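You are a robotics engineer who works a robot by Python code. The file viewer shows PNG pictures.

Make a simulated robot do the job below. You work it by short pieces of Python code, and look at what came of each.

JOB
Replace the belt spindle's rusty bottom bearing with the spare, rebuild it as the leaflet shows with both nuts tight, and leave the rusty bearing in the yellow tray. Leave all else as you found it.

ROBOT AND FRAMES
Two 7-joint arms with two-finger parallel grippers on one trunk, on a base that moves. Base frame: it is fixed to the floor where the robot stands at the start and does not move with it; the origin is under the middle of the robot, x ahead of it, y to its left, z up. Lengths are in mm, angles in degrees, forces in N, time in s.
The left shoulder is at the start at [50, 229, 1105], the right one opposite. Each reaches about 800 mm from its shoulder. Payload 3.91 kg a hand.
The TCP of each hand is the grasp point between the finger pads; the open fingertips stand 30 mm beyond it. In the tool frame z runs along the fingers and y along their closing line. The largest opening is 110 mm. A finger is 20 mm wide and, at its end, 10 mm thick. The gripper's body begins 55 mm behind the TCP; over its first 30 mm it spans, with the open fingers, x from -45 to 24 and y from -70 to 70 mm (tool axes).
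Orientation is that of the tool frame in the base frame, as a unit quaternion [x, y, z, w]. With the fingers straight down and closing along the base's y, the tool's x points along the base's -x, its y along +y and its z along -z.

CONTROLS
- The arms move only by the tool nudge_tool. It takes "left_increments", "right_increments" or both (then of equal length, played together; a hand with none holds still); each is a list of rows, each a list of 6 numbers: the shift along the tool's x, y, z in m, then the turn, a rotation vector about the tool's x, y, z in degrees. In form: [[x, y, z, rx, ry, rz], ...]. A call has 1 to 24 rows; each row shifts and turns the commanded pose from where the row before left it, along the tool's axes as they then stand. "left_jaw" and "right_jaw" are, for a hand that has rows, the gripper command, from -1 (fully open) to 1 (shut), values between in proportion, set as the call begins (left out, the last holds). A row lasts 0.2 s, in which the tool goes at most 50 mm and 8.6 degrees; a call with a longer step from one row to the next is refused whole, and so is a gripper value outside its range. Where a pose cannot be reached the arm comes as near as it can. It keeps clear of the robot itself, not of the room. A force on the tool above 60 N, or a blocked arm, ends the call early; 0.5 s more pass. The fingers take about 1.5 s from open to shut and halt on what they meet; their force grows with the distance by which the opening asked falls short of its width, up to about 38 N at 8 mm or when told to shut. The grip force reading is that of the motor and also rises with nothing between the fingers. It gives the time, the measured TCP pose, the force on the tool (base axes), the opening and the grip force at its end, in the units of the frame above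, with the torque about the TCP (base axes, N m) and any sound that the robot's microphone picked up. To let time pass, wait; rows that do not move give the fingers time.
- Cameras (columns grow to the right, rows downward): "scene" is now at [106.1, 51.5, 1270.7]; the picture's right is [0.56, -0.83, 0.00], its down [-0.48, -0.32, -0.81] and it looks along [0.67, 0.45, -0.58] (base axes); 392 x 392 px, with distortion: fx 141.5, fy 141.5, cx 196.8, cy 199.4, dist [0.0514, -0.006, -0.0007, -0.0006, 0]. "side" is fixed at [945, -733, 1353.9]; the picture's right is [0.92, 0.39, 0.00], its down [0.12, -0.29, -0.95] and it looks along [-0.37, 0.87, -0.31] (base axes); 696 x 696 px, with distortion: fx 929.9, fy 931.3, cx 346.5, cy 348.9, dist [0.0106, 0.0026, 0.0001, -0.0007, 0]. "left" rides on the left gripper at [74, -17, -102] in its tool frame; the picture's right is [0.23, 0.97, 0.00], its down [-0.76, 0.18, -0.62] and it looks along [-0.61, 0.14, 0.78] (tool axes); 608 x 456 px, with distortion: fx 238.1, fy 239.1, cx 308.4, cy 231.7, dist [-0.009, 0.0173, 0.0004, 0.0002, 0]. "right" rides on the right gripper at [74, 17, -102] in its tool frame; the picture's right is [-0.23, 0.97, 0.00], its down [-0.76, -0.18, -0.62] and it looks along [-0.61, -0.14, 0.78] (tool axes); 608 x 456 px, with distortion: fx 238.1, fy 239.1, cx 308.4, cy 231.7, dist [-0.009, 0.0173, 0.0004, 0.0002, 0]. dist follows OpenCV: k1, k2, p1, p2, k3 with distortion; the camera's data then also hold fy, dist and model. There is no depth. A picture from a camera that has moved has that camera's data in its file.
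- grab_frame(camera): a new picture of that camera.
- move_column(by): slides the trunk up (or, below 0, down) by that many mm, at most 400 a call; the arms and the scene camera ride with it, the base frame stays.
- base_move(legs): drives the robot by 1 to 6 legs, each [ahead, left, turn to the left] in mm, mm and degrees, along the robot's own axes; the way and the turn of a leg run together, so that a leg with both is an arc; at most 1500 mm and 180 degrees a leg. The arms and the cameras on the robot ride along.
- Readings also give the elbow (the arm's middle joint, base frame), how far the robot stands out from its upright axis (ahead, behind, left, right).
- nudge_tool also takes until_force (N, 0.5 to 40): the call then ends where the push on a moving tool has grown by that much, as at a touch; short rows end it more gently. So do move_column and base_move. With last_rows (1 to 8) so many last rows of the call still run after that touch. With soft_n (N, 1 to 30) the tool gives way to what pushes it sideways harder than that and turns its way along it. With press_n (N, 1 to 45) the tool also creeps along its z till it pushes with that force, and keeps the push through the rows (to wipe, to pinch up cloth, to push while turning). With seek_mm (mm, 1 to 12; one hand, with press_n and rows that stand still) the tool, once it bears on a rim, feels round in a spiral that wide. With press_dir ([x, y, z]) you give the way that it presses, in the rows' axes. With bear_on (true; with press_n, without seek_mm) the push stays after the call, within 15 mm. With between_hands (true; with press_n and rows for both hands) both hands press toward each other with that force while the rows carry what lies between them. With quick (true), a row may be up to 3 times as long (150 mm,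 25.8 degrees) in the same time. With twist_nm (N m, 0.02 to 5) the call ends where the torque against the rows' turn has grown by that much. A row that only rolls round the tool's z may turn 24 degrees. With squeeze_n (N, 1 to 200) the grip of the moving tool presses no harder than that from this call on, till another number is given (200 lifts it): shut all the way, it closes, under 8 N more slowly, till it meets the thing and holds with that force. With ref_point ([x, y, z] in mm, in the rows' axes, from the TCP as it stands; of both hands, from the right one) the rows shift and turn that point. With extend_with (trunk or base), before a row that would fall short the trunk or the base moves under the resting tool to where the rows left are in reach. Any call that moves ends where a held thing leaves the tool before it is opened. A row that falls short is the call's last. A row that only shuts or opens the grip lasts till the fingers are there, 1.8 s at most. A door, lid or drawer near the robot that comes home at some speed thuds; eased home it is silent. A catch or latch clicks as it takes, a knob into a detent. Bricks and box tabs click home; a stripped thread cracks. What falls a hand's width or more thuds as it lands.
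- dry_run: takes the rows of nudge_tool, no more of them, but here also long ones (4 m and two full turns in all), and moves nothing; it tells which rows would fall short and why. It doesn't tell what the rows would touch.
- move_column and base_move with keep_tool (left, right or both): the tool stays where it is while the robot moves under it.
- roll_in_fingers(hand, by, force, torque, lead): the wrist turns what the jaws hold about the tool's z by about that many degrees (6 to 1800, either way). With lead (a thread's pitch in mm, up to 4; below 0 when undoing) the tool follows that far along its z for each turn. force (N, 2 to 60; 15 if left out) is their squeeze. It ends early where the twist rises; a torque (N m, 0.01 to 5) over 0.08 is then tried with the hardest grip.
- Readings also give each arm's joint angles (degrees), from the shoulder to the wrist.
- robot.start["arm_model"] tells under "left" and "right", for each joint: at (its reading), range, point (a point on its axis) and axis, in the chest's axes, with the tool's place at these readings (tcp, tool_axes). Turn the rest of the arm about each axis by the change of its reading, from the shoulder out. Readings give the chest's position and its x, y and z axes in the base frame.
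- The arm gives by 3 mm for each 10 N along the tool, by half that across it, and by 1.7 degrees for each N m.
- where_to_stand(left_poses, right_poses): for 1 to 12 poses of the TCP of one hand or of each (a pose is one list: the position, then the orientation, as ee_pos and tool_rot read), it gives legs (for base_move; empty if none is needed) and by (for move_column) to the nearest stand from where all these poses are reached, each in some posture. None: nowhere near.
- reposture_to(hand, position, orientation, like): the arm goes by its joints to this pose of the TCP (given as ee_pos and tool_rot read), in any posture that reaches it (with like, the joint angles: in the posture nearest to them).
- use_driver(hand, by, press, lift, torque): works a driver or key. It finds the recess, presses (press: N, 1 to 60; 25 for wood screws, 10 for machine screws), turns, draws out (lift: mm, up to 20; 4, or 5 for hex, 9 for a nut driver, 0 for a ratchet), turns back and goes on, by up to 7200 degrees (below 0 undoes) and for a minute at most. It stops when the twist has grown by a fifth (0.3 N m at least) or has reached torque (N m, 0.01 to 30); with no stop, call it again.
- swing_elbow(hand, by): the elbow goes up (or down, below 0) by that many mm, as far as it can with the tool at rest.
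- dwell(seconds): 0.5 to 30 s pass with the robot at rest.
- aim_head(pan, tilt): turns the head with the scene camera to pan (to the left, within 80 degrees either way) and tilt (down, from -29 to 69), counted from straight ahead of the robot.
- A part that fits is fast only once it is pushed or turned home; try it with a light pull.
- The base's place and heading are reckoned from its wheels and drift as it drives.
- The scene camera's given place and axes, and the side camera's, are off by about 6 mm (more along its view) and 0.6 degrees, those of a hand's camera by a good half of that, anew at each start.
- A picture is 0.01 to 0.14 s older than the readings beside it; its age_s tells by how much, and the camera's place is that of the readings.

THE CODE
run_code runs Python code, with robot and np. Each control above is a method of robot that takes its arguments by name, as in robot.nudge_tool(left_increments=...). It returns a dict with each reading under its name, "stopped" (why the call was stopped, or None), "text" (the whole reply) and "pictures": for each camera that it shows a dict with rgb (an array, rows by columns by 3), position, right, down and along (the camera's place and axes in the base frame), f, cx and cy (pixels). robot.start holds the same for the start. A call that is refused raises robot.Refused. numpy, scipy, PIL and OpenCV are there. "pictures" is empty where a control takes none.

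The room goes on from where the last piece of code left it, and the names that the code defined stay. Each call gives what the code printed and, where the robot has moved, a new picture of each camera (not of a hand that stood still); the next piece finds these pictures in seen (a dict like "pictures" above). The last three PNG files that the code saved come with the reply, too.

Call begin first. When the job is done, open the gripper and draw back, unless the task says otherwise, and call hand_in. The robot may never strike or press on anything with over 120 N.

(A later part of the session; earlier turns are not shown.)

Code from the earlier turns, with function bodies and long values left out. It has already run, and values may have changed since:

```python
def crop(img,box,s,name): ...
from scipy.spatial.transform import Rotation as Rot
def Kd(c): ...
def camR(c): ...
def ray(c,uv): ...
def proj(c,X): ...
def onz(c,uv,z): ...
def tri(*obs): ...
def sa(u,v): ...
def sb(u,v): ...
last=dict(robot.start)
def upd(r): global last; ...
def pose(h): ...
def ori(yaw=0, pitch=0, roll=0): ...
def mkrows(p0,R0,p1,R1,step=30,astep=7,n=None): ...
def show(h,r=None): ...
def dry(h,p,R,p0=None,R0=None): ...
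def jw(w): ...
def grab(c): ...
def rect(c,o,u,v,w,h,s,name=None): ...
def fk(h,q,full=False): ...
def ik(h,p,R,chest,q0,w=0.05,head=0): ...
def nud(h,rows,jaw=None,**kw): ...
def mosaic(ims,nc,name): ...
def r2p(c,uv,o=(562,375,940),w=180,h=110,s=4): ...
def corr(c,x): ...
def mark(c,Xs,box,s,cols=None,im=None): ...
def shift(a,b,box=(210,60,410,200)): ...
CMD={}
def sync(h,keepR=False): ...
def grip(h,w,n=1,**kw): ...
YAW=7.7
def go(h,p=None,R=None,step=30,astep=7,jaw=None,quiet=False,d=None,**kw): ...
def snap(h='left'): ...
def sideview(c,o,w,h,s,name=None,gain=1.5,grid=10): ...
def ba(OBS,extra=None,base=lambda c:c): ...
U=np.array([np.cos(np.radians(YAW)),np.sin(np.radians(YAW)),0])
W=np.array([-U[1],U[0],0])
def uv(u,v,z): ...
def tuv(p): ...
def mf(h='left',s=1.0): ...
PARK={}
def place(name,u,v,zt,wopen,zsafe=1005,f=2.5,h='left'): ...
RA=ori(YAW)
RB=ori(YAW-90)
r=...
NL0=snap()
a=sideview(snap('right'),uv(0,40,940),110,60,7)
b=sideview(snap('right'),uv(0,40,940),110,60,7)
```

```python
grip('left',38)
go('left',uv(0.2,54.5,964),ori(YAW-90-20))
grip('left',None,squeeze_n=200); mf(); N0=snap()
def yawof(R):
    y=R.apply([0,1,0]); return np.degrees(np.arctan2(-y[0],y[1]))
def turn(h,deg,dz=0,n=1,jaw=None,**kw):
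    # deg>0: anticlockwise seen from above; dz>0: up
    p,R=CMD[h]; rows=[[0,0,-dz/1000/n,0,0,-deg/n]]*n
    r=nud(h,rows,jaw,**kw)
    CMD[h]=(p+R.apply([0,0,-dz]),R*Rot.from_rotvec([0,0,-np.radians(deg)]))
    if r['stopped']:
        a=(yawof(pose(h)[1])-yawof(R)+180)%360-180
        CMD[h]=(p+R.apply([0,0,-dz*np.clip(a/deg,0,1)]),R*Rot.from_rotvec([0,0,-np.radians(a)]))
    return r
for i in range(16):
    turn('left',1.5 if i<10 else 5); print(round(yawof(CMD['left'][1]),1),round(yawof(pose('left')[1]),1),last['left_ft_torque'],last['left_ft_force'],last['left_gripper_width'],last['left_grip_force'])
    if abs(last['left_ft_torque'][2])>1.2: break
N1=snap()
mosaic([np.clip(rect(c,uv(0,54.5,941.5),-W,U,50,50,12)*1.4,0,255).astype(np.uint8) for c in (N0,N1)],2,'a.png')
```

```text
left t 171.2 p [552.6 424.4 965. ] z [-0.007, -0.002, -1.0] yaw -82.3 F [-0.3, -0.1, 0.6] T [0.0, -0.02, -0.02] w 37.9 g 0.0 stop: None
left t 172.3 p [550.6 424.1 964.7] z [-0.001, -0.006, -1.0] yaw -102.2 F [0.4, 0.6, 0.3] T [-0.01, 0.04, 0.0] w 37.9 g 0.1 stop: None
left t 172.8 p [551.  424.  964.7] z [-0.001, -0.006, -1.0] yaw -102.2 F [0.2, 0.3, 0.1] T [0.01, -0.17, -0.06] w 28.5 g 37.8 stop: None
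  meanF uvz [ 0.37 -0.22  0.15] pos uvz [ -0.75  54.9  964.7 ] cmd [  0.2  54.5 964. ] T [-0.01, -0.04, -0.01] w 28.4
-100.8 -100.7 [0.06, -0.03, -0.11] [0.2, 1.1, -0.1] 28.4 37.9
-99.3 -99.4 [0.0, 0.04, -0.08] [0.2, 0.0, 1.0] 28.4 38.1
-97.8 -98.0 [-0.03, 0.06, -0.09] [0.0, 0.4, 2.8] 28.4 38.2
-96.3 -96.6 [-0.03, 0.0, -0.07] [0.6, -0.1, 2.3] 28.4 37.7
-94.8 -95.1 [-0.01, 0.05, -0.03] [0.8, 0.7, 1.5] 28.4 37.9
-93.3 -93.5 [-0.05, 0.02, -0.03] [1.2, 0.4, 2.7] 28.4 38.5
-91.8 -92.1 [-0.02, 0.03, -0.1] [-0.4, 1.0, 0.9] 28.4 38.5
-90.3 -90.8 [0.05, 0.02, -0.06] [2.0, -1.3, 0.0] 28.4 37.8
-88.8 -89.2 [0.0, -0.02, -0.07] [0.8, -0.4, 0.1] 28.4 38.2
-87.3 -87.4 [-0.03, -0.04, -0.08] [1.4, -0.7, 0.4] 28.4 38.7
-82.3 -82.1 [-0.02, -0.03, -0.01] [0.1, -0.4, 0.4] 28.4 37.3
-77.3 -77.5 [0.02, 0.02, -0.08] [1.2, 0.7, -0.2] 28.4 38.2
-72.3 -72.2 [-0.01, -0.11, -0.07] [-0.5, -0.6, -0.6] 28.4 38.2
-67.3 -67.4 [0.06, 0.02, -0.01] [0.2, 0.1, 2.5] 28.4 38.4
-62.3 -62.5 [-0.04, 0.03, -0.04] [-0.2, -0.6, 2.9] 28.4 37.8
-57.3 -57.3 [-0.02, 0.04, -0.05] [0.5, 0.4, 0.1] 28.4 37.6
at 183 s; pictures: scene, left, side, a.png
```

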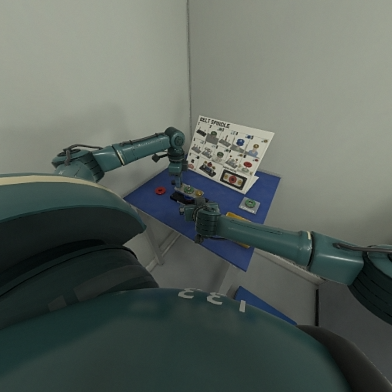

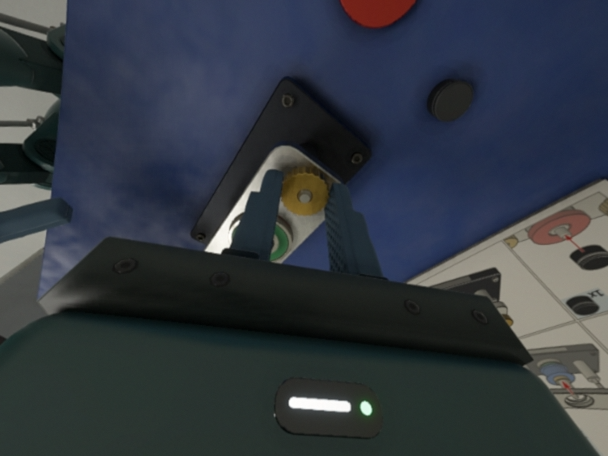

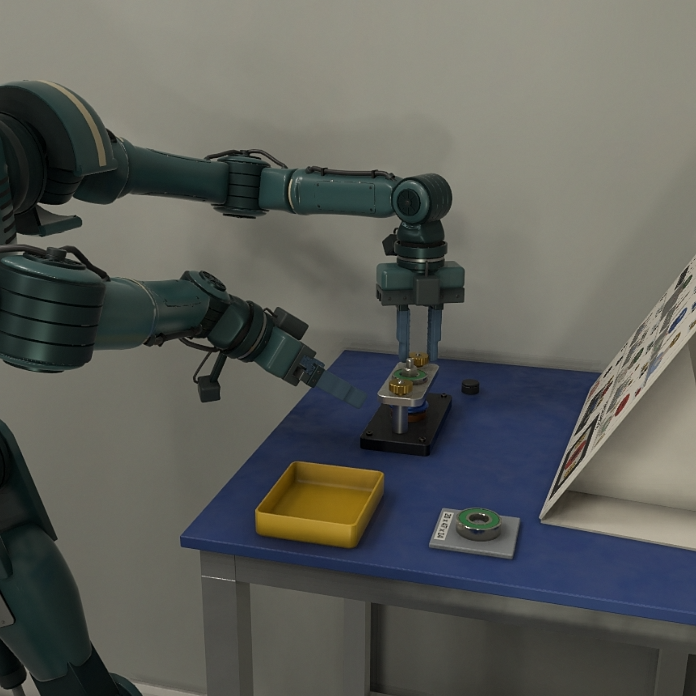

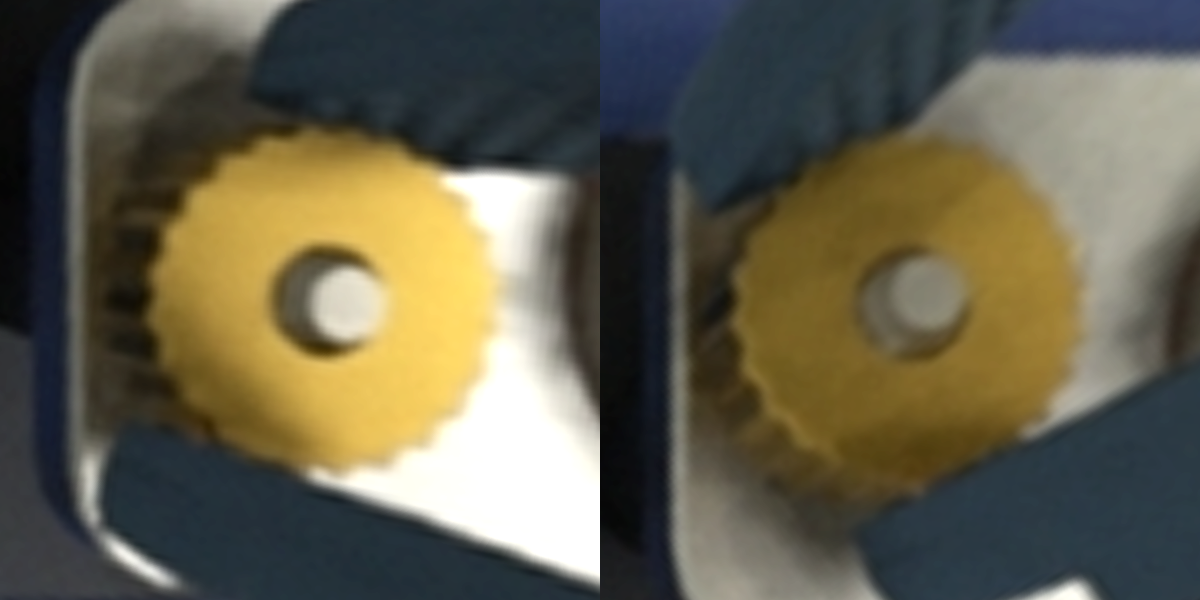

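```python
def extra(r):
    for l in r['text'].split('\n'):
        if not any(l.startswith(k) for k in ('t:','left_','right_','trunk tr','robot x','stands','chest','head pan','left joints allow','right joints allow')): print('  >>',l)
grip('left',38); go('left',None,ori(YAW-90-20))
a=sideview(snap('right'),uv(0,54.5,940),60,40,12,grid=5)
r=upd(robot.roll_in_fingers(hand='left',by=-720,force=15,lead=-1.25)); extra(r); show('left'); print([k for k in r if k not in robot.start],tuv(last['left_ee_pos']))
b=sideview(snap('right'),uv(0,54.5,940),60,40,12,grid=5); mosaic([a,b],2,'a.png')
```

```text
left t 183.4 p [550.9 423.8 964.8] z [0.001, -0.003, -1.0] yaw -57.3 F [-0.6, -1.0, 0.5] T [-0.01, 0.0, 0.0] w 38.2 g 0.0 stop: None
left t 185.3 p [551.3 423.9 963. ] z [-0.002, -0.004, -1.0] yaw -102.2 F [0.2, -0.9, -0.5] T [-0.02, -0.04, 0.01] w 38.2 g 0.0 stop: None
  >> fingers rolled: -720.0
  >> strokes: 5
left t 235.3 p [552.6 424.6 965.5] z [0.002, -0.006, -1.0] yaw 77.3 F [0.0, 0.3, -0.2] T [0.0, -0.01, 0.01] w 44.9 g 0.0 stop: None
['left_mean force', 'right_mean force', 'fingers rolled', 'strokes'] [  0.91  55.28 965.5 ]
at 236 s; pictures: scene, left, side, a.png
```

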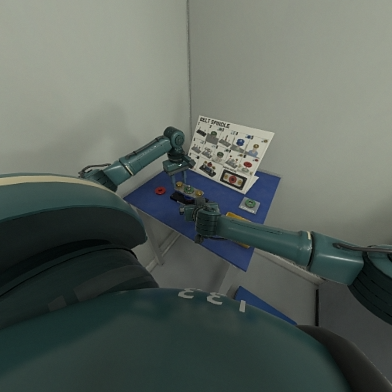

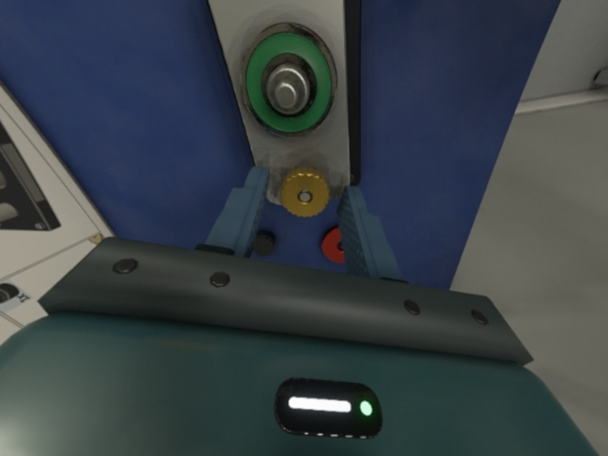

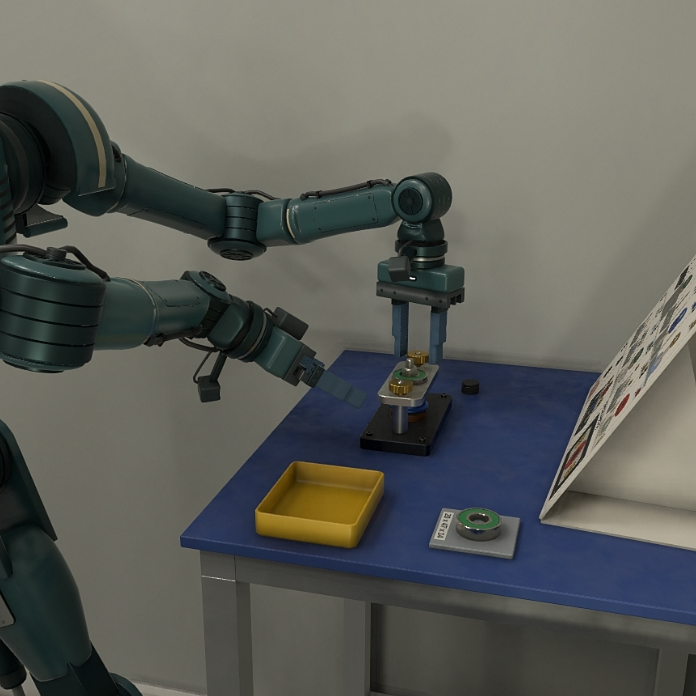

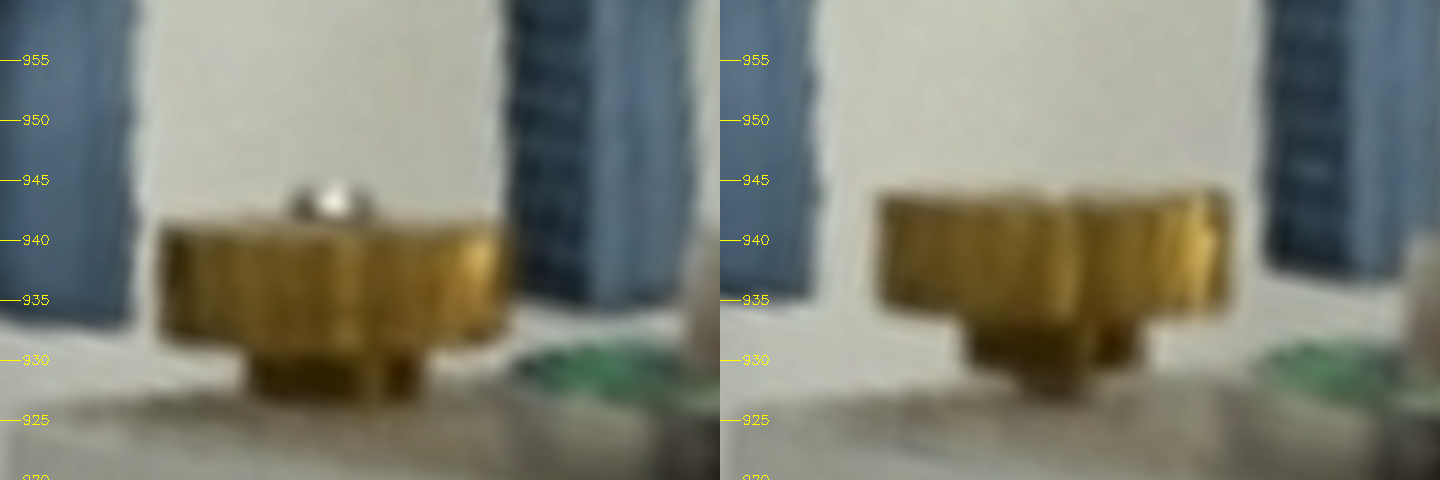

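```python
def resync_roll(h,dz=None):
    p,R=CMD[h]; pm,Rm=pose(h); z=pm[2] if dz is None else p[2]+dz
    CMD[h]=(np.array([p[0],p[1],z]),ori(yawof(Rm)))
resync_roll('left',2.5)
def roll(by,lead,force=15,**kw):
    r=upd(robot.roll_in_fingers(hand='left',by=by,force=force,lead=lead,**kw)); extra(r); show('left')
    dz=-abs(lead)*r['fingers rolled']/360; print('  exp z',CMD['left'][0][2]+dz,'meas',tuv(last['left_ee_pos']),last['left_joint angles'])
    resync_roll('left',dz if abs(CMD['left'][0][2]+dz-last['left_ee_pos'][2])<2 else None); return r
r=roll(-1800,-1.25)
sideview(snap('right'),uv(0,54.5,945),60,50,12,'a.png',grid=5);
```

```text
>> fingers rolled: -970.0
  >> strokes: 6
left t 308.2 p [551.5 424.  970.4] z [0.01, -0.009, -1.0] yaw 148.0 F [-0.6, 0.2, 0.8] T [-0.02, 0.0, 0.04] w 44.5 g 0.1 stop: None
  exp z 969.8680555555555 meas [ -0.26  54.83 970.4 ] [31.4, 53.0, -10.6, 88.1, 55.9, -111.1, 153.4]
at 309 s; pictures: scene, left, side, a.png
```

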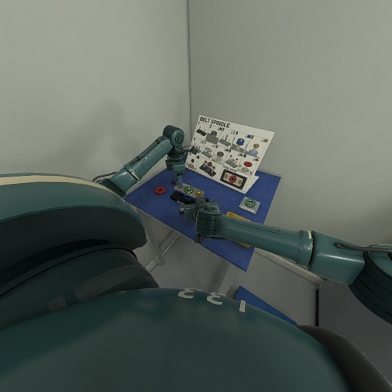

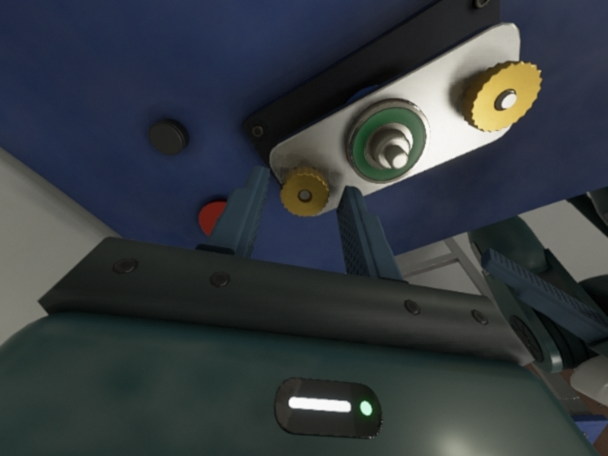

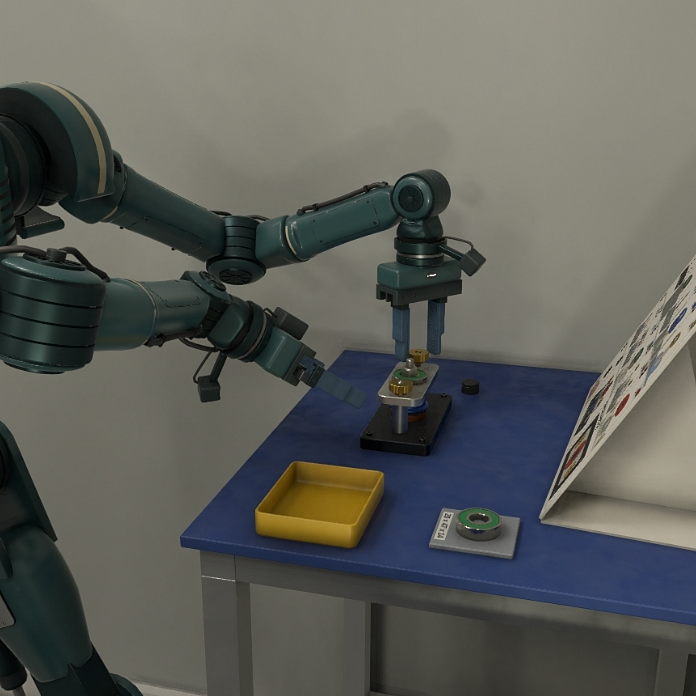

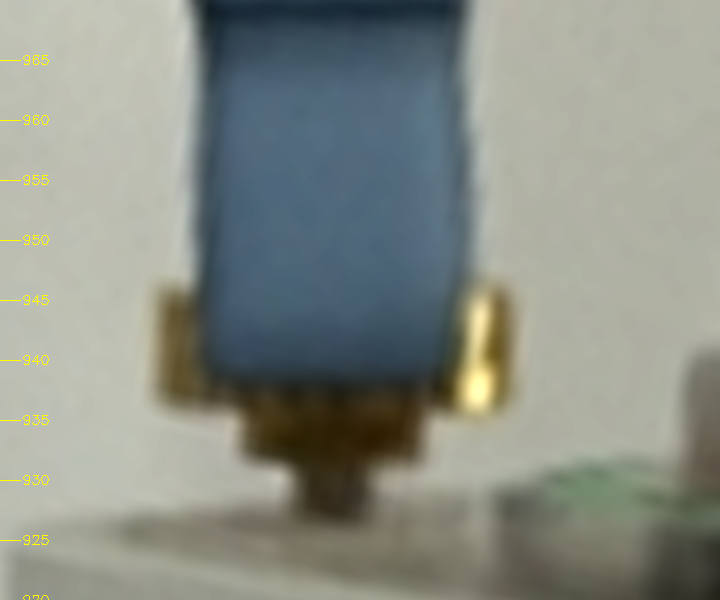

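```python
go('left',None,ori(30)); mf(); 
go('left',uv(0.2,54.5,967.5),RB); mf()
r=roll(-1800,-1.0)
sideview(snap('right'),uv(0,54.5,945),60,50,12,'a.png',grid=5);
```

```text
left t 312.5 p [551.8 423.9 970.3] z [0.01, -0.006, -1.0] yaw 30.0 F [0.0, 0.3, 0.0] T [0.01, 0.02, -0.04] w 44.5 g 0.1 stop: None
  meanF uvz [-0.15 -0.04 -0.16] pos uvz [ -0.07  54.7  970.3 ] cmd [  0.2   54.5  969.87] T [0.03, 0.03, -0.02] w 44.5
left t 317.2 p [550.9 422.  969.6] z [0.009, -0.011, -1.0] yaw -82.3 F [-0.2, 0.2, 0.0] T [0.01, 0.0, 0.0] w 44.5 g 0.0 stop: None
  meanF uvz [-0.11 -0.09  0.03] pos uvz [ -1.3   53.05 969.3 ] cmd [  0.2  54.5 967.5] T [-0.02, 0.01, -0.01] w 44.5
  >> fingers rolled: -951.0
  >> strokes: 7
left t 387.9 p [550.7 423.4 972.1] z [0.01, -0.015, -1.0] yaw 147.2 F [0.4, 0.8, 0.3] T [-0.02, 0.01, -0.01] w 44.6 g 0.1 stop: None
  exp z 970.1416666666667 meas [ -1.13  54.34 972.1 ] [30.5, 48.2, -4.5, 88.0, 50.0, -115.2, 149.2]
at 388 s; pictures: scene, side, a.png
```

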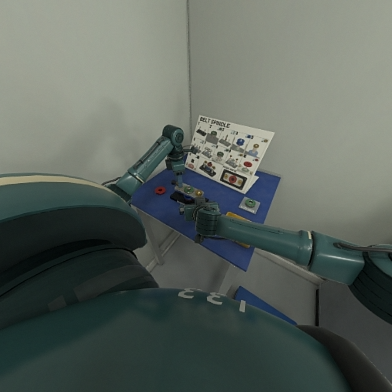

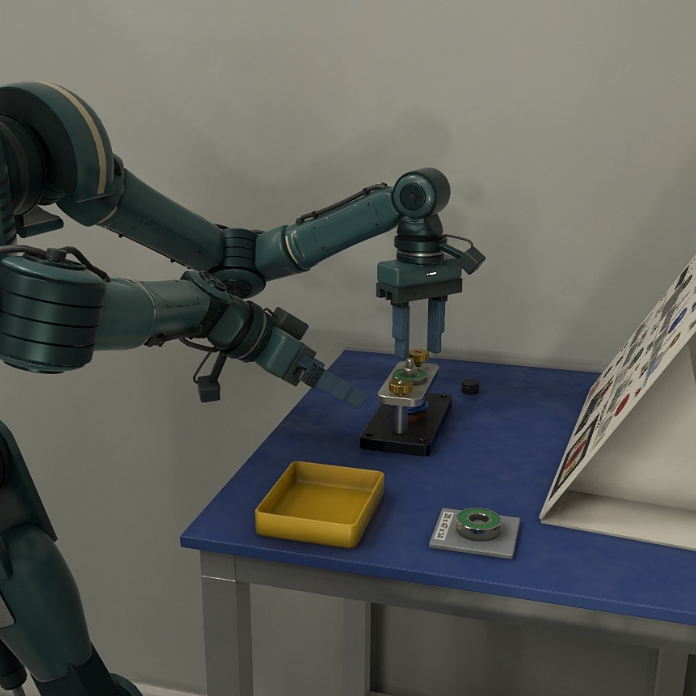

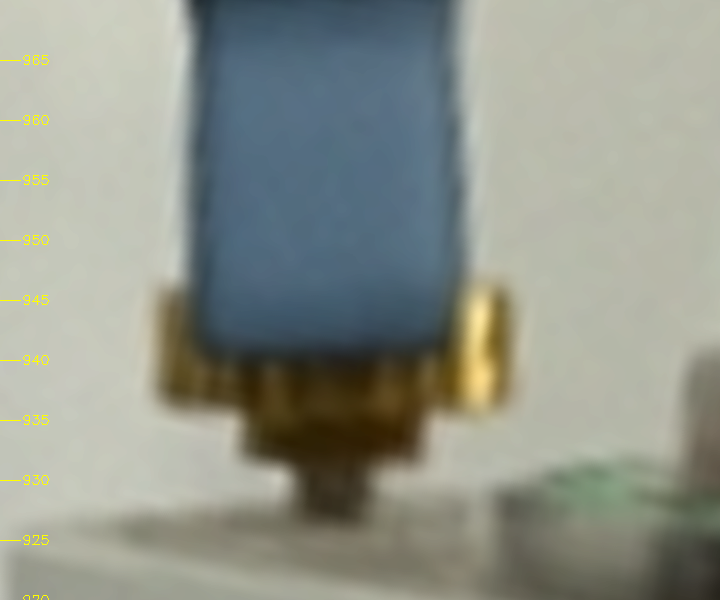

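```python
CMD['left']=(np.array([*uv(-0.8,54.3,0)[:2],971.5]),Rot.from_rotvec([-0.011,-0.010,0])*ori(147.2)); print(CMD['left'][1].apply([0,0,1]).round(3).tolist())
go('left',uv(0.2,54.5,968),ori(30)); mf(s=.5)
r=upd(robot.swing_elbow(hand='left',by=50)); print(last['left_joint angles'])
go('left',uv(0.2,54.5,968),RB); mf(s=.5)
grip('left',None,squeeze_n=15); mf()
NUTL0=snap(); a=sideview(snap('right'),uv(0,54.5,945),60,50,10,grid=5)
r=go('left',d=[0,0,6],step=0.5,until_force=5); mf()
b=sideview(snap('right'),uv(0,54.5,945),60,50,10,grid=5); mosaic([a,b],2,'a.png')
```

```text
[0.01, -0.011, -1.0]
left t 392.2 p [552.1 425.1 970.1] z [-0.003, -0.005, -1.0] yaw 29.9 F [0.1, -0.3, 0.3] T [-0.02, -0.02, -0.02] w 44.6 g 0.1 stop: None
  meanF uvz [ 0.09 -0.08  0.04] pos uvz [  0.47  55.74 970.1 ] cmd [  0.2  54.5 968. ] T [0.02, 0.03, 0.0] w 44.6
[57.0, 70.7, -57.1, 87.2, 79.8, -90.8, 43.4]
left t 397.8 p [553.  424.3 970. ] z [0.002, -0.004, -1.0] yaw -82.1 F [-0.2, -0.5, 0.4] T [0.04, 0.03, 0.02] w 44.6 g 0.0 stop: None
  meanF uvz [-0.21  0.25 -0.3 ] pos uvz [  1.27  54.92 970.  ] cmd [  0.2  54.5 968. ] T [0.01, -0.02, 0.04] w 44.6
left t 399.6 p [551.  424.8 969.5] z [-0.001, -0.004, -1.0] yaw -82.1 F [-0.5, -0.4, 0.6] T [-0.01, 0.04, 0.02] w 28.9 g 13.6 stop: None
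  meanF uvz [-0.52  0.19 -0.02] pos uvz [ -0.64  55.69 969.5 ] cmd [  0.2  54.5 968. ] T [0.0, -0.01, 0.01] w 28.9
left t 404.2 p [552.  425.2 973.9] z [0.0, -0.003, -1.0] yaw -82.1 F [-0.1, -0.1, -1.3] T [0.02, 0.0, -0.02] w 28.9 g 14.0 stop: None
  meanF uvz [-0.14 -0.06 -0.68] pos uvz [  0.4   55.95 973.9 ] cmd [  0.2  54.5 974. ] T [0.02, 0.02, -0.03] w 28.9
at 406 s; pictures: scene, left, side, a.png
```

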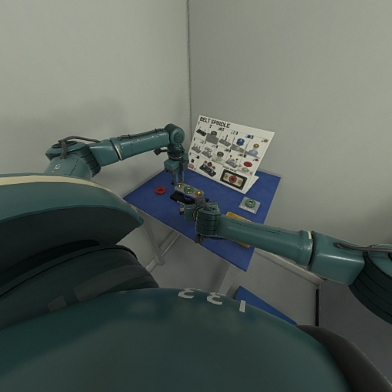

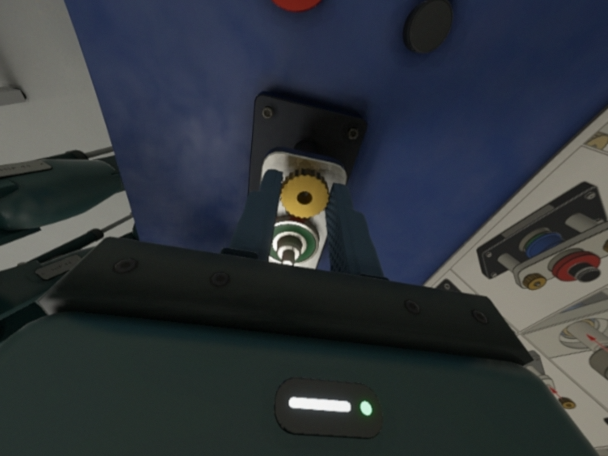

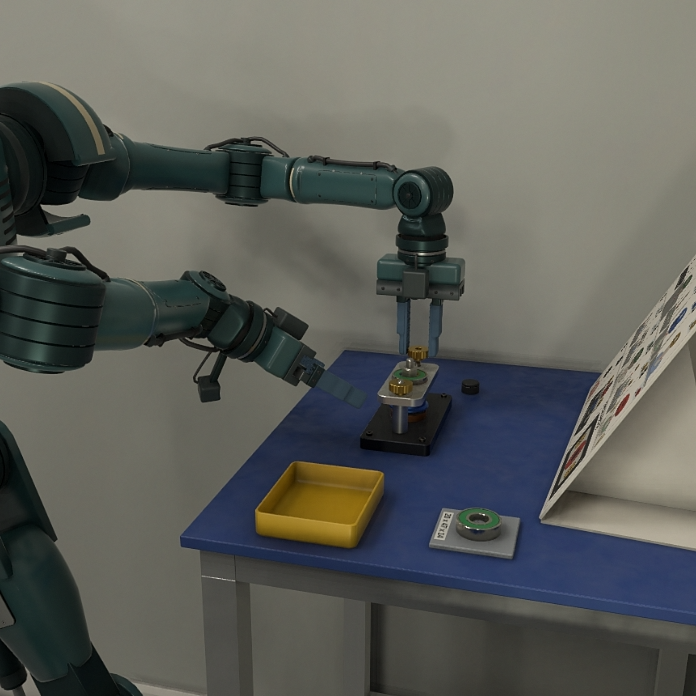

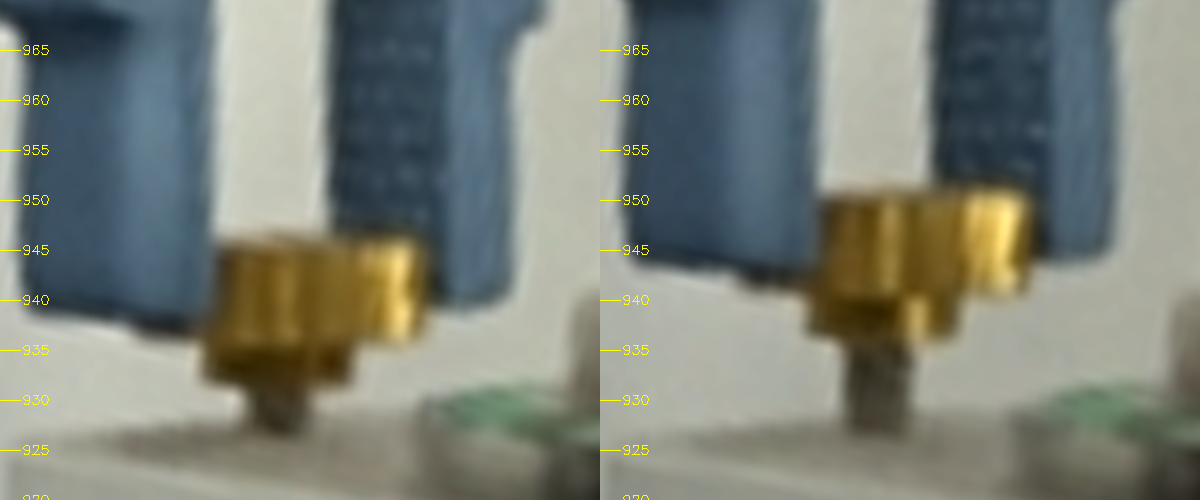

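```python
r=go('left',d=[0,0,16],step=1,until_force=5); mf(s=.5); NUTL1=snap()
sideview(snap('right'),uv(0,54.5,945),60,50,10,'b.png',grid=5)
place('nutL',-110,150,897.2,42)
mosaic([PARK['nutL'][k]['rgb'][100:280,200:420].repeat(2,0).repeat(2,1) for k in('held','open','up')],3,'a.png'); print(last['left_elbow'],last['left_joint angles'],last['stands out'])
go('left',uv(0,-54,1005),jaw=jw(40))
```

```text
left t 409.4 p [552.3 424.6 991.7] z [0.0, -0.003, -1.0] yaw -82.1 F [-0.1, -0.2, -0.8] T [0.01, 0.03, 0.01] w 28.9 g 13.5 stop: None
  meanF uvz [ 0.14 -0.06 -0.6 ] pos uvz [  0.63  55.42 991.8 ] cmd [  0.2  54.5 990. ] T [0.04, 0.0, 0.0] w 28.9
  !! off cmd [0.11 2.39 3.6 ] [-0.15 -0.17  0.17]
  >> stopped in row 16 (left hand): the force on the tool changed by as much as was asked; the commanded pose now lies on the row's line, as far along as the tool got
left t 417.4 p [430.4 504.7 897. ] z [0.003, -0.003, -1.0] yaw -82.1 F [-0.2, -0.5, 0.0] T [-0.02, -0.02, 0.01] w 28.9 g 13.4 stop: stopped in row 16 (left hand): the force on the tool changed by as much as was asked; the commanded pose now lies on the row's line, as far along as the tool got
  meanF uvz [ 0.32 -0.54  0.8 ] pos uvz [-109.45  151.03  897.  ] cmd [-110.  150.  897.] T [0.01, 0.02, -0.01] w 28.9
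left t 419.1 p [430.5 504.6 897. ] z [0.0, -0.003, -1.0] yaw -82.1 F [-0.1, 0.2, -0.8] T [0.02, 0.02, -0.02] w 42.1 g 0.1 stop: None
left t 422.3 p [ 432.3  503.4 1006.5] z [0.003, -0.003, -1.0] yaw -82.1 F [0.5, 0.3, 0.2] T [0.03, 0.02, 0.01] w 42.1 g 0.1 stop: None
[134.5, 495.2, 1238.3] [51.1, 98.7, -59.2, 100.2, 94.3, -81.3, -79.6] [455.0, 295.0, 641.0, 295.0]
  !! off cmd [-2.04  2.51 -1.5 ] [-0.25  0.06  0.17]
left t 424.3 p [ 564.3  318.7 1003.5] z [-0.001, -0.004, -1.0] yaw -82.1 F [0.0, 0.6, 0.3] T [0.02, -0.02, -0.02] w 40.5 g 0.1 stop: None
at 424 s; pictures: scene, left, side, b.png, a.png
```

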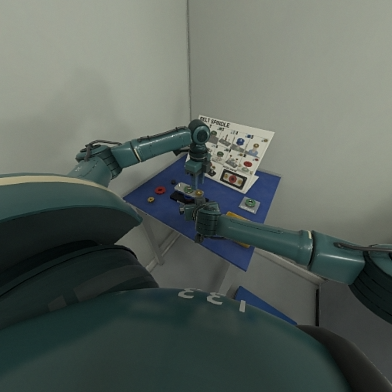

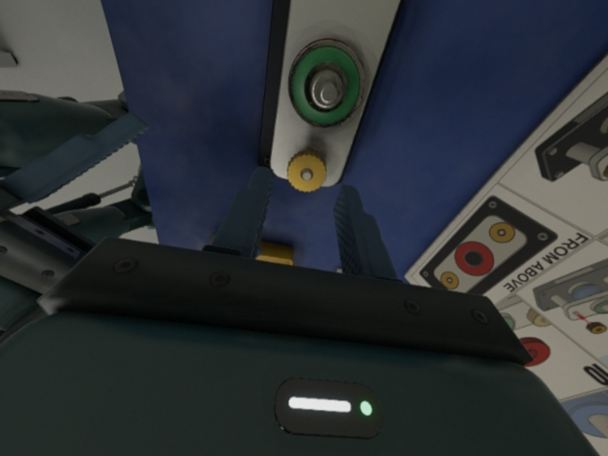

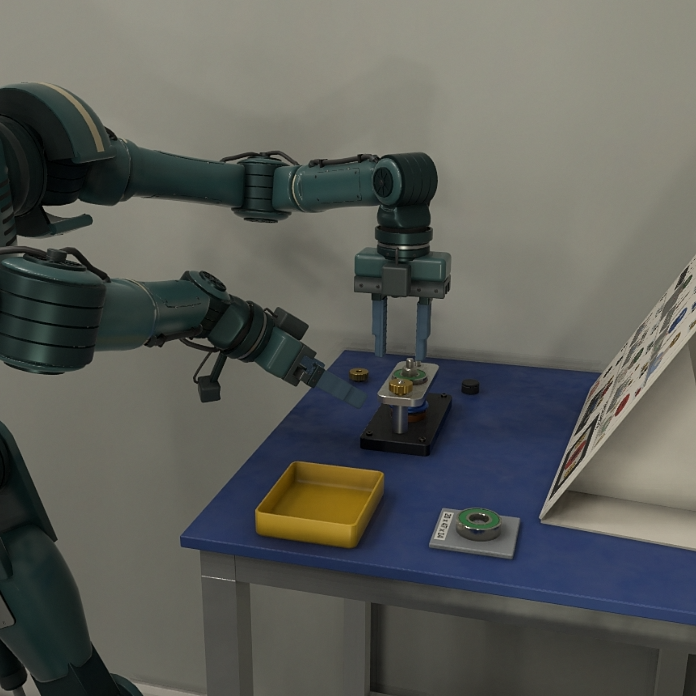

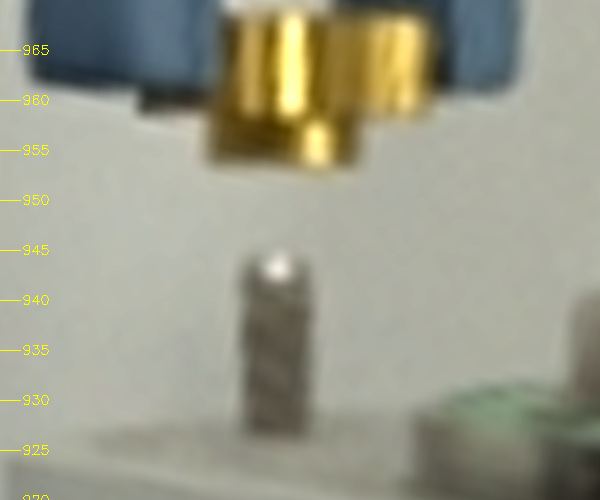

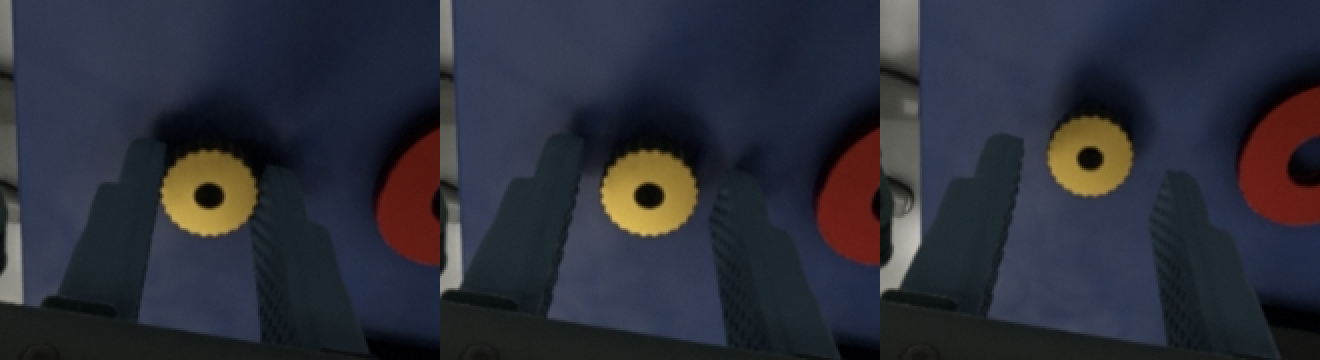

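```python
CMD['left']=(CMD['left'][0]+np.array([0,0.9,0.7]),CMD['left'][1])
go('left',uv(0.2,-54.5,980),RA,jaw=jw(38))
go('left',uv(0.2,-54.5,964.5),step=2,until_force=4); mf(s=.5)
NR_a=sideview(snap('right'),uv(0,-54.5,942),60,44,12,grid=5)
grip('left',None,squeeze_n=20); fa=mf(s=1.5); NRa=snap()
grip('left',38)
go('left',None,ori(YAW-90)); mf(s=.5)
grip('left',None,squeeze_n=200); fb=mf(s=1.5); NRb=snap()
NR0=sideview(snap('right'),uv(0,-54.5,942),60,44,12,grid=5)
for i in range(8):
    turn('left',1.0); r=upd(robot.dwell(seconds=0.5)); print(round(yawof(CMD['left'][1]),1),round(yawof(pose('left')[1]),1),last['left_ft_torque'],r['left_mean force'])
mosaic([NR_a,NR0],2,'a.png')
```

```text
left t 427.3 p [566.8 316.6 979.7] z [-0.004, -0.004, -1.0] yaw 8.0 F [0.2, 0.0, -0.2] T [0.02, 0.03, -0.04] w 38.0 g 0.0 stop: None
left t 429.2 p [565.4 316.  965.2] z [-0.002, -0.004, -1.0] yaw 7.7 F [0.5, 0.1, 0.0] T [-0.02, 0.02, -0.02] w 38.0 g 0.1 stop: None
  meanF uvz [ 0.23 -0.19 -0.14] pos uvz [ -0.97 -54.16 965.2 ] cmd [  0.2 -54.5 964.5] T [-0.02, 0.04, -0.01] w 38.0
left t 431.2 p [566.7 314.4 965.5] z [0.001, -0.008, -1.0] yaw 7.6 F [-0.6, -3.0, -1.0] T [0.01, 0.03, 0.03] w 29.1 g 17.0 stop: None
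  meanF uvz [-0.47 -3.73 -0.14] pos uvz [  0.12 -55.82 965.5 ] cmd [  0.2 -54.5 964.5] T [-0.03, 0.05, -0.01] w 28.9
left t 433.8 p [566.4 317.2 964.2] z [-0.001, -0.008, -1.0] yaw 7.5 F [-0.6, 0.3, 0.2] T [0.01, -0.02, 0.04] w 37.8 g 0.0 stop: None
left t 436.8 p [567.  315.3 964.9] z [-0.002, 0.001, -1.0] yaw -82.6 F [-0.6, 0.0, -0.1] T [-0.03, -0.01, -0.01] w 37.8 g 0.1 stop: None
  meanF uvz [ 0.21 -0.03 -0.02] pos uvz [  0.64 -54.98 964.9 ] cmd [  0.2 -54.5 964.5] T [0.01, 0.01, -0.02] w 37.8
left t 437.8 p [567.4 315.3 964.9] z [-0.002, 0.001, -1.0] yaw -82.5 F [0.3, 0.8, -0.9] T [0.02, -0.06, -0.02] w 28.8 g 38.3 stop: None
  meanF uvz [1.08 0.32 0.04] pos uvz [  0.94 -55.02 964.9 ] cmd [  0.2 -54.5 964.5] T [-0.05, -0.04, -0.04] w 28.8
-81.3 -81.6 [0.01, 0.02, -0.07] [2.47, 1.71, 0.41]
-80.3 -80.6 [-0.01, 0.05, -0.03] [2.95, 1.13, -0.3]
-79.3 -79.4 [-0.03, 0.03, -0.04] [1.95, 1.0, 0.38]
-78.3 -78.4 [0.0, 0.02, -0.06] [2.81, 1.46, 0.01]
-77.3 -77.5 [-0.05, 0.09, -0.07] [4.61, -0.21, -0.55]
-76.3 -76.4 [-0.01, 0.02, -0.03] [2.87, 1.62, -0.05]
-75.3 -75.8 [-0.02, 0.02, -0.05] [0.33, 0.35, 0.4]
-74.3 -74.4 [-0.01, 0.0, -0.07] [0.48, -0.59, 0.06]
at 448 s; pictures: scene, left, side, a.png
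```

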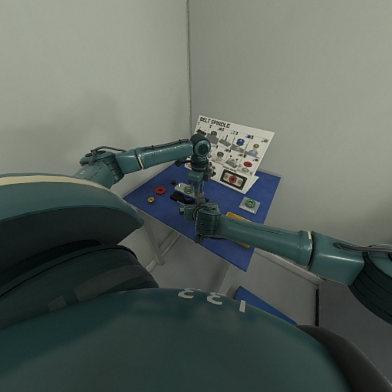

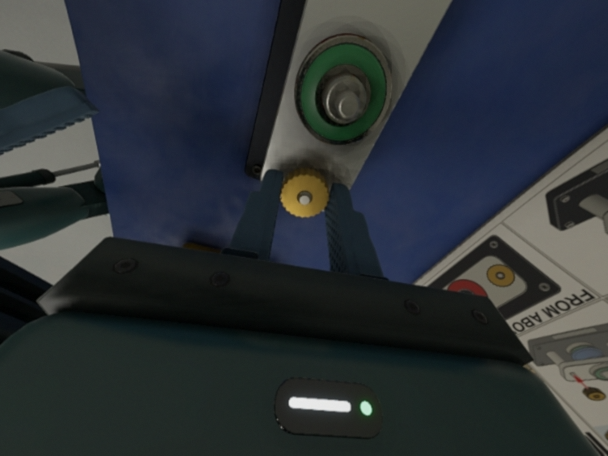

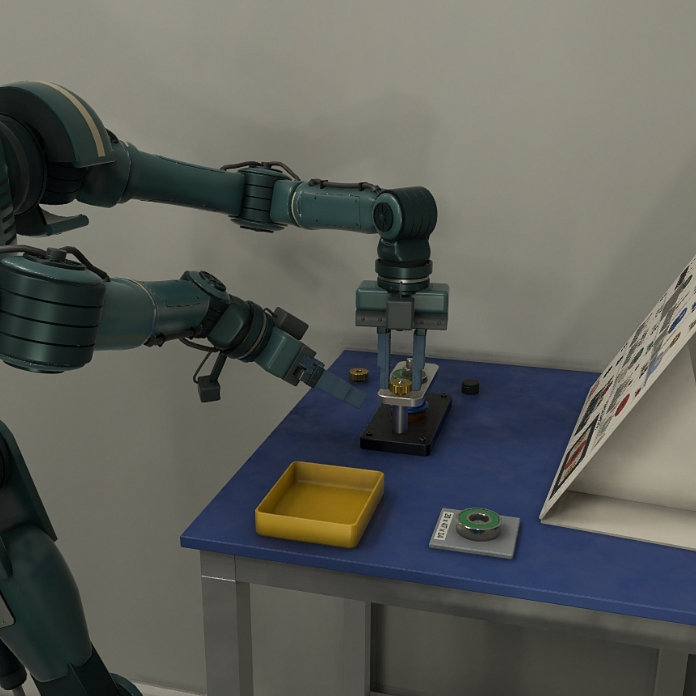

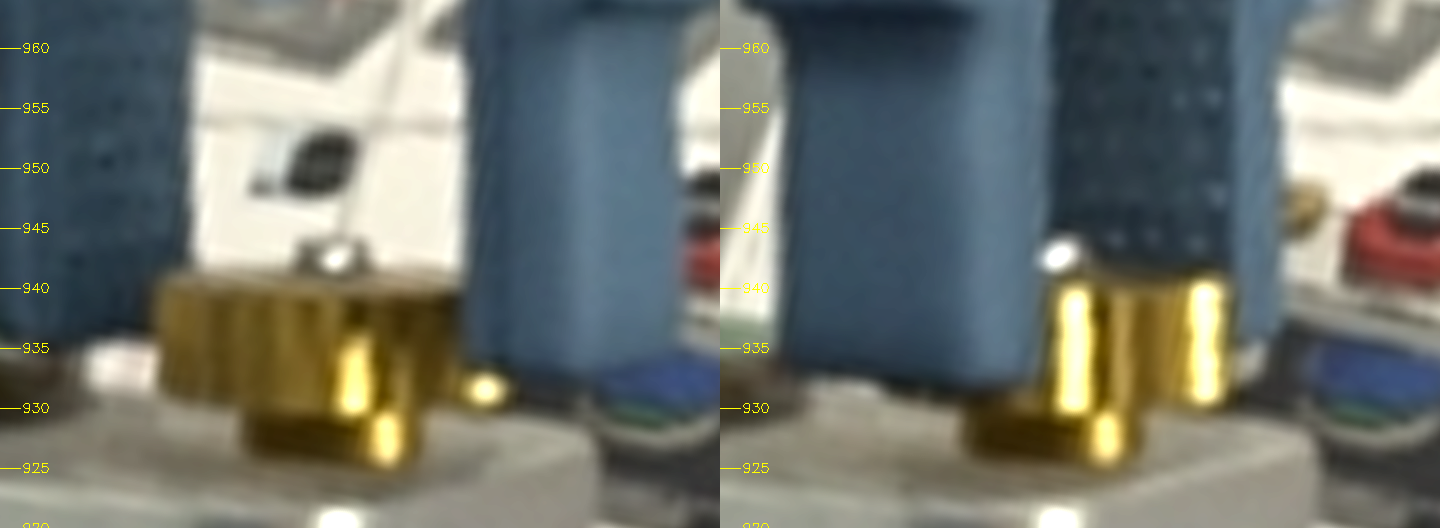

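```python
def setyaw(y,h='left',jaw=None):
    d=y-yawof(CMD[h][1]); n=max(1,int(np.ceil(abs(d)/22))); return turn(h,d,0,n,jaw)
def qgrip(w,**kw): return nud('left',[[0,0,0,0,0,0]],1.0 if w is None else jw(w),**kw)
def brief(tag=''): print(tag,'yaw %.1f'%yawof(pose('left')[1]),'uvz',tuv(last['left_ee_pos']),'F',last['left_ft_force'],'Tz',last['left_ft_torque'][2],'w',last['left_gripper_width'],'g',last['left_grip_force'])
qgrip(38); go('left',uv(0.5,-55.2,964.5),quiet=True)
ims=[]
for k in range(6):
    setyaw(-120); 
    if k%2==0: ims.append(sideview(snap('right'),uv(0,-55,938),40,36,12,grid=5))
    qgrip(None,squeeze_n=15); r=turn('left',180,0.6,10,twist_nm=0.4); brief(k); qgrip(38)
    if r['stopped']: break
setyaw(-120); ims.append(sideview(snap('right'),uv(0,-55,938),40,36,12,grid=5)); mosaic(ims,4,'a.png')
```

```text
0 yaw 59.8 uvz [  0.61 -55.18 966.1 ] F [0.2, 0.8, -0.1] Tz 0.0 w 29.2 g 13.4
1 yaw 60.4 uvz [  0.48 -54.66 965.5 ] F [-0.4, 0.0, 0.6] Tz -0.01 w 29.3 g 13.8
2 yaw 59.8 uvz [  0.14 -55.72 967.  ] F [-0.5, 0.5, 0.4] Tz 0.05 w 29.0 g 14.9
3 yaw 60.1 uvz [ -0.48 -55.03 967.5 ] F [2.4, 2.1, -0.9] Tz -0.03 w 29.0 g 14.6
4 yaw 59.9 uvz [ -0.46 -54.93 967.7 ] F [0.0, -0.5, -2.2] Tz 0.05 w 28.9 g 15.3
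5 yaw 60.2 uvz [  0.29 -55.34 970.8 ] F [1.8, 1.5, -3.2] Tz -0.02 w 29.1 g 14.6
at 492 s; pictures: scene, left, side, a.png
```

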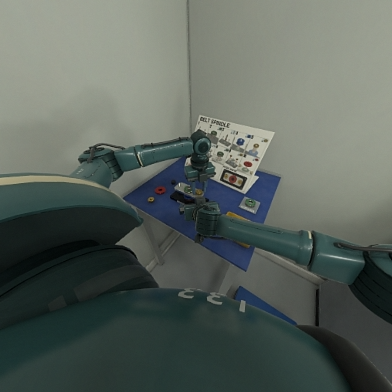

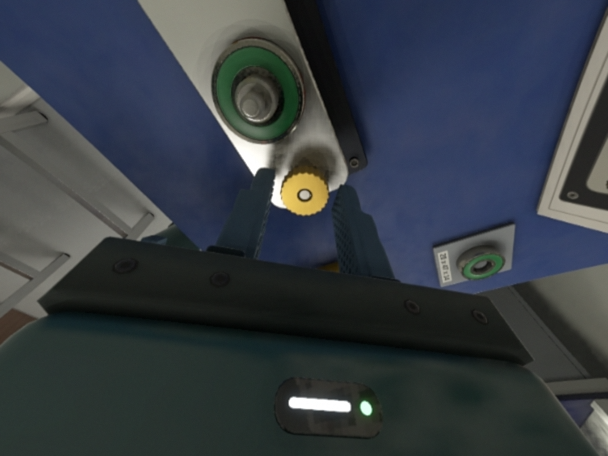

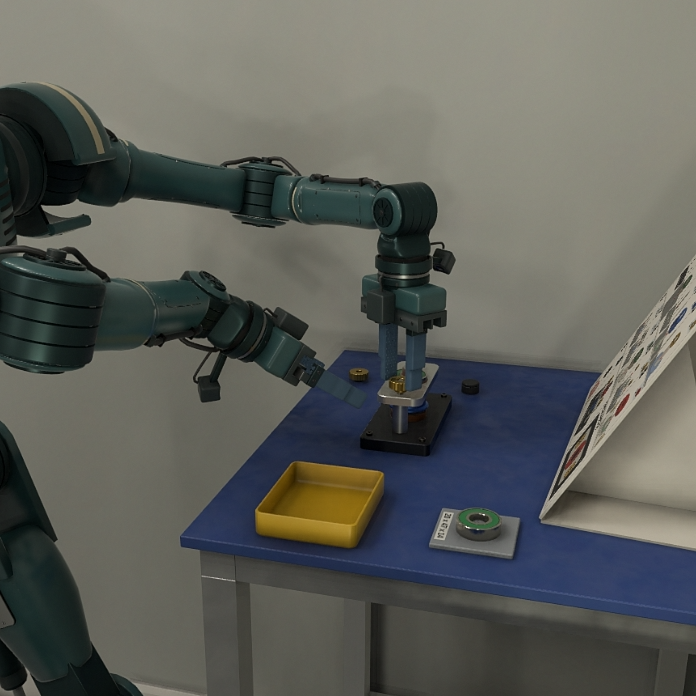

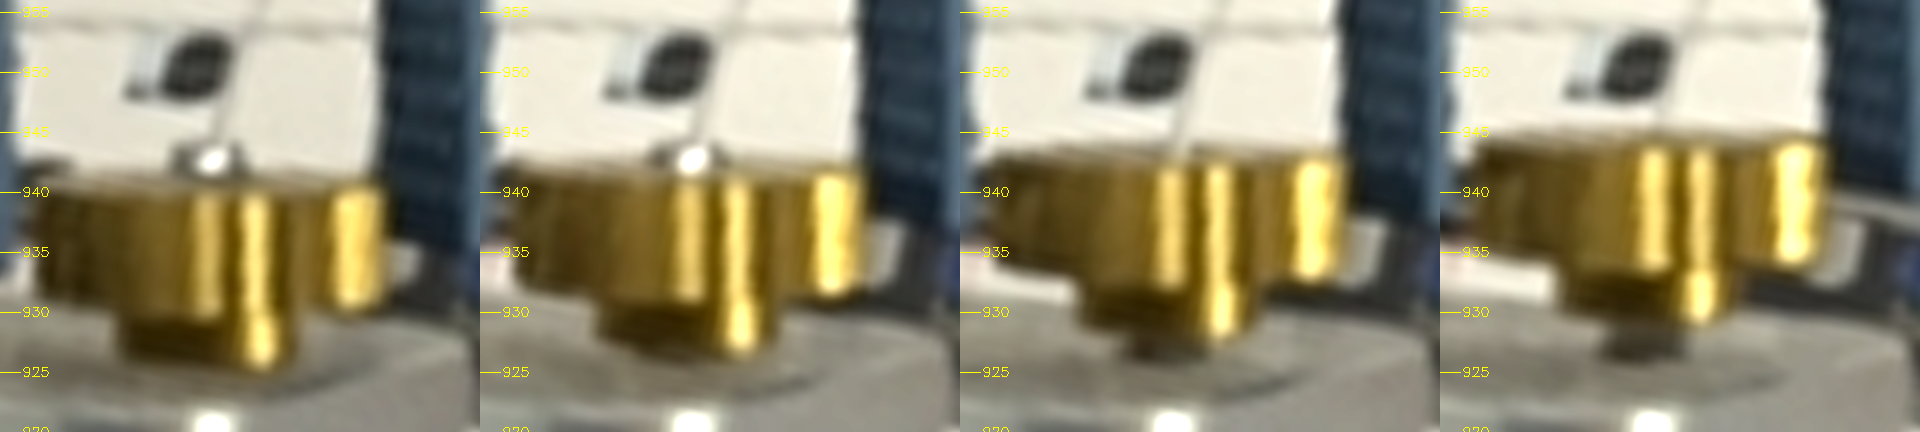

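```python
ims=[]
for k in range(3):
    setyaw(-120); ims.append(sideview(snap('right'),uv(0,-55,938),40,36,12,grid=5))
    qgrip(None,squeeze_n=15); r=turn('left',180,0.3,10,twist_nm=0.4); brief(k); qgrip(38)
    if r['stopped']: break
setyaw(YAW-90); go('left',uv(0.5,-55.2,968.5)); ims.append(sideview(snap('right'),uv(0,-55,938),40,36,12,grid=5)); mosaic(ims,4,'a.png')
grip('left',None,squeeze_n=15); mf(); NUTR0=snap()
r=go('left',d=[0,0,6],step=0.5,until_force=5); mf()
sideview(snap('right'),uv(0,-55,945),60,50,10,'b.png',grid=5);
```

```text
0 yaw 60.1 uvz [  1.35 -54.17 969.6 ] F [0.6, 0.0, -2.5] Tz 0.0 w 28.9 g 14.4
1 yaw 60.0 uvz [  0.15 -56.33 972.1 ] F [1.0, 1.2, 2.7] Tz 0.0 w 29.0 g 14.3
2 yaw 60.3 uvz [ -0.35 -54.85 969.7 ] F [0.1, -0.2, 0.7] Tz -0.01 w 28.9 g 14.2
left t 514.2 p [566.4 315.4 969.3] z [-0.003, -0.003, -1.0] yaw -82.5 F [0.3, 0.9, 0.2] T [0.02, 0.01, -0.02] w 38.0 g 0.2 stop: None
left t 515.7 p [566.7 315.5 968.7] z [-0.003, -0.003, -1.0] yaw -82.5 F [-0.6, -0.1, 0.0] T [-0.01, -0.01, 0.0] w 28.7 g 14.1 stop: None
  meanF uvz [-0.43 -0.13 -0.03] pos uvz [  0.27 -54.73 968.7 ] cmd [  0.5 -55.2 968.5] T [0.0, -0.02, -0.02] w 28.7
left t 519.9 p [567.2 314.8 975.7] z [-0.003, -0.003, -1.0] yaw -82.5 F [-0.2, -0.9, -0.8] T [-0.03, -0.01, 0.05] w 28.7 g 14.0 stop: None
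  meanF uvz [ 0.32 -0.86 -0.42] pos uvz [  0.68 -55.39 975.7 ] cmd [  0.5 -55.2 974.5] T [-0.03, 0.0, 0.01] w 28.7
at 521 s; pictures: scene, left, side, a.png, b.png
```

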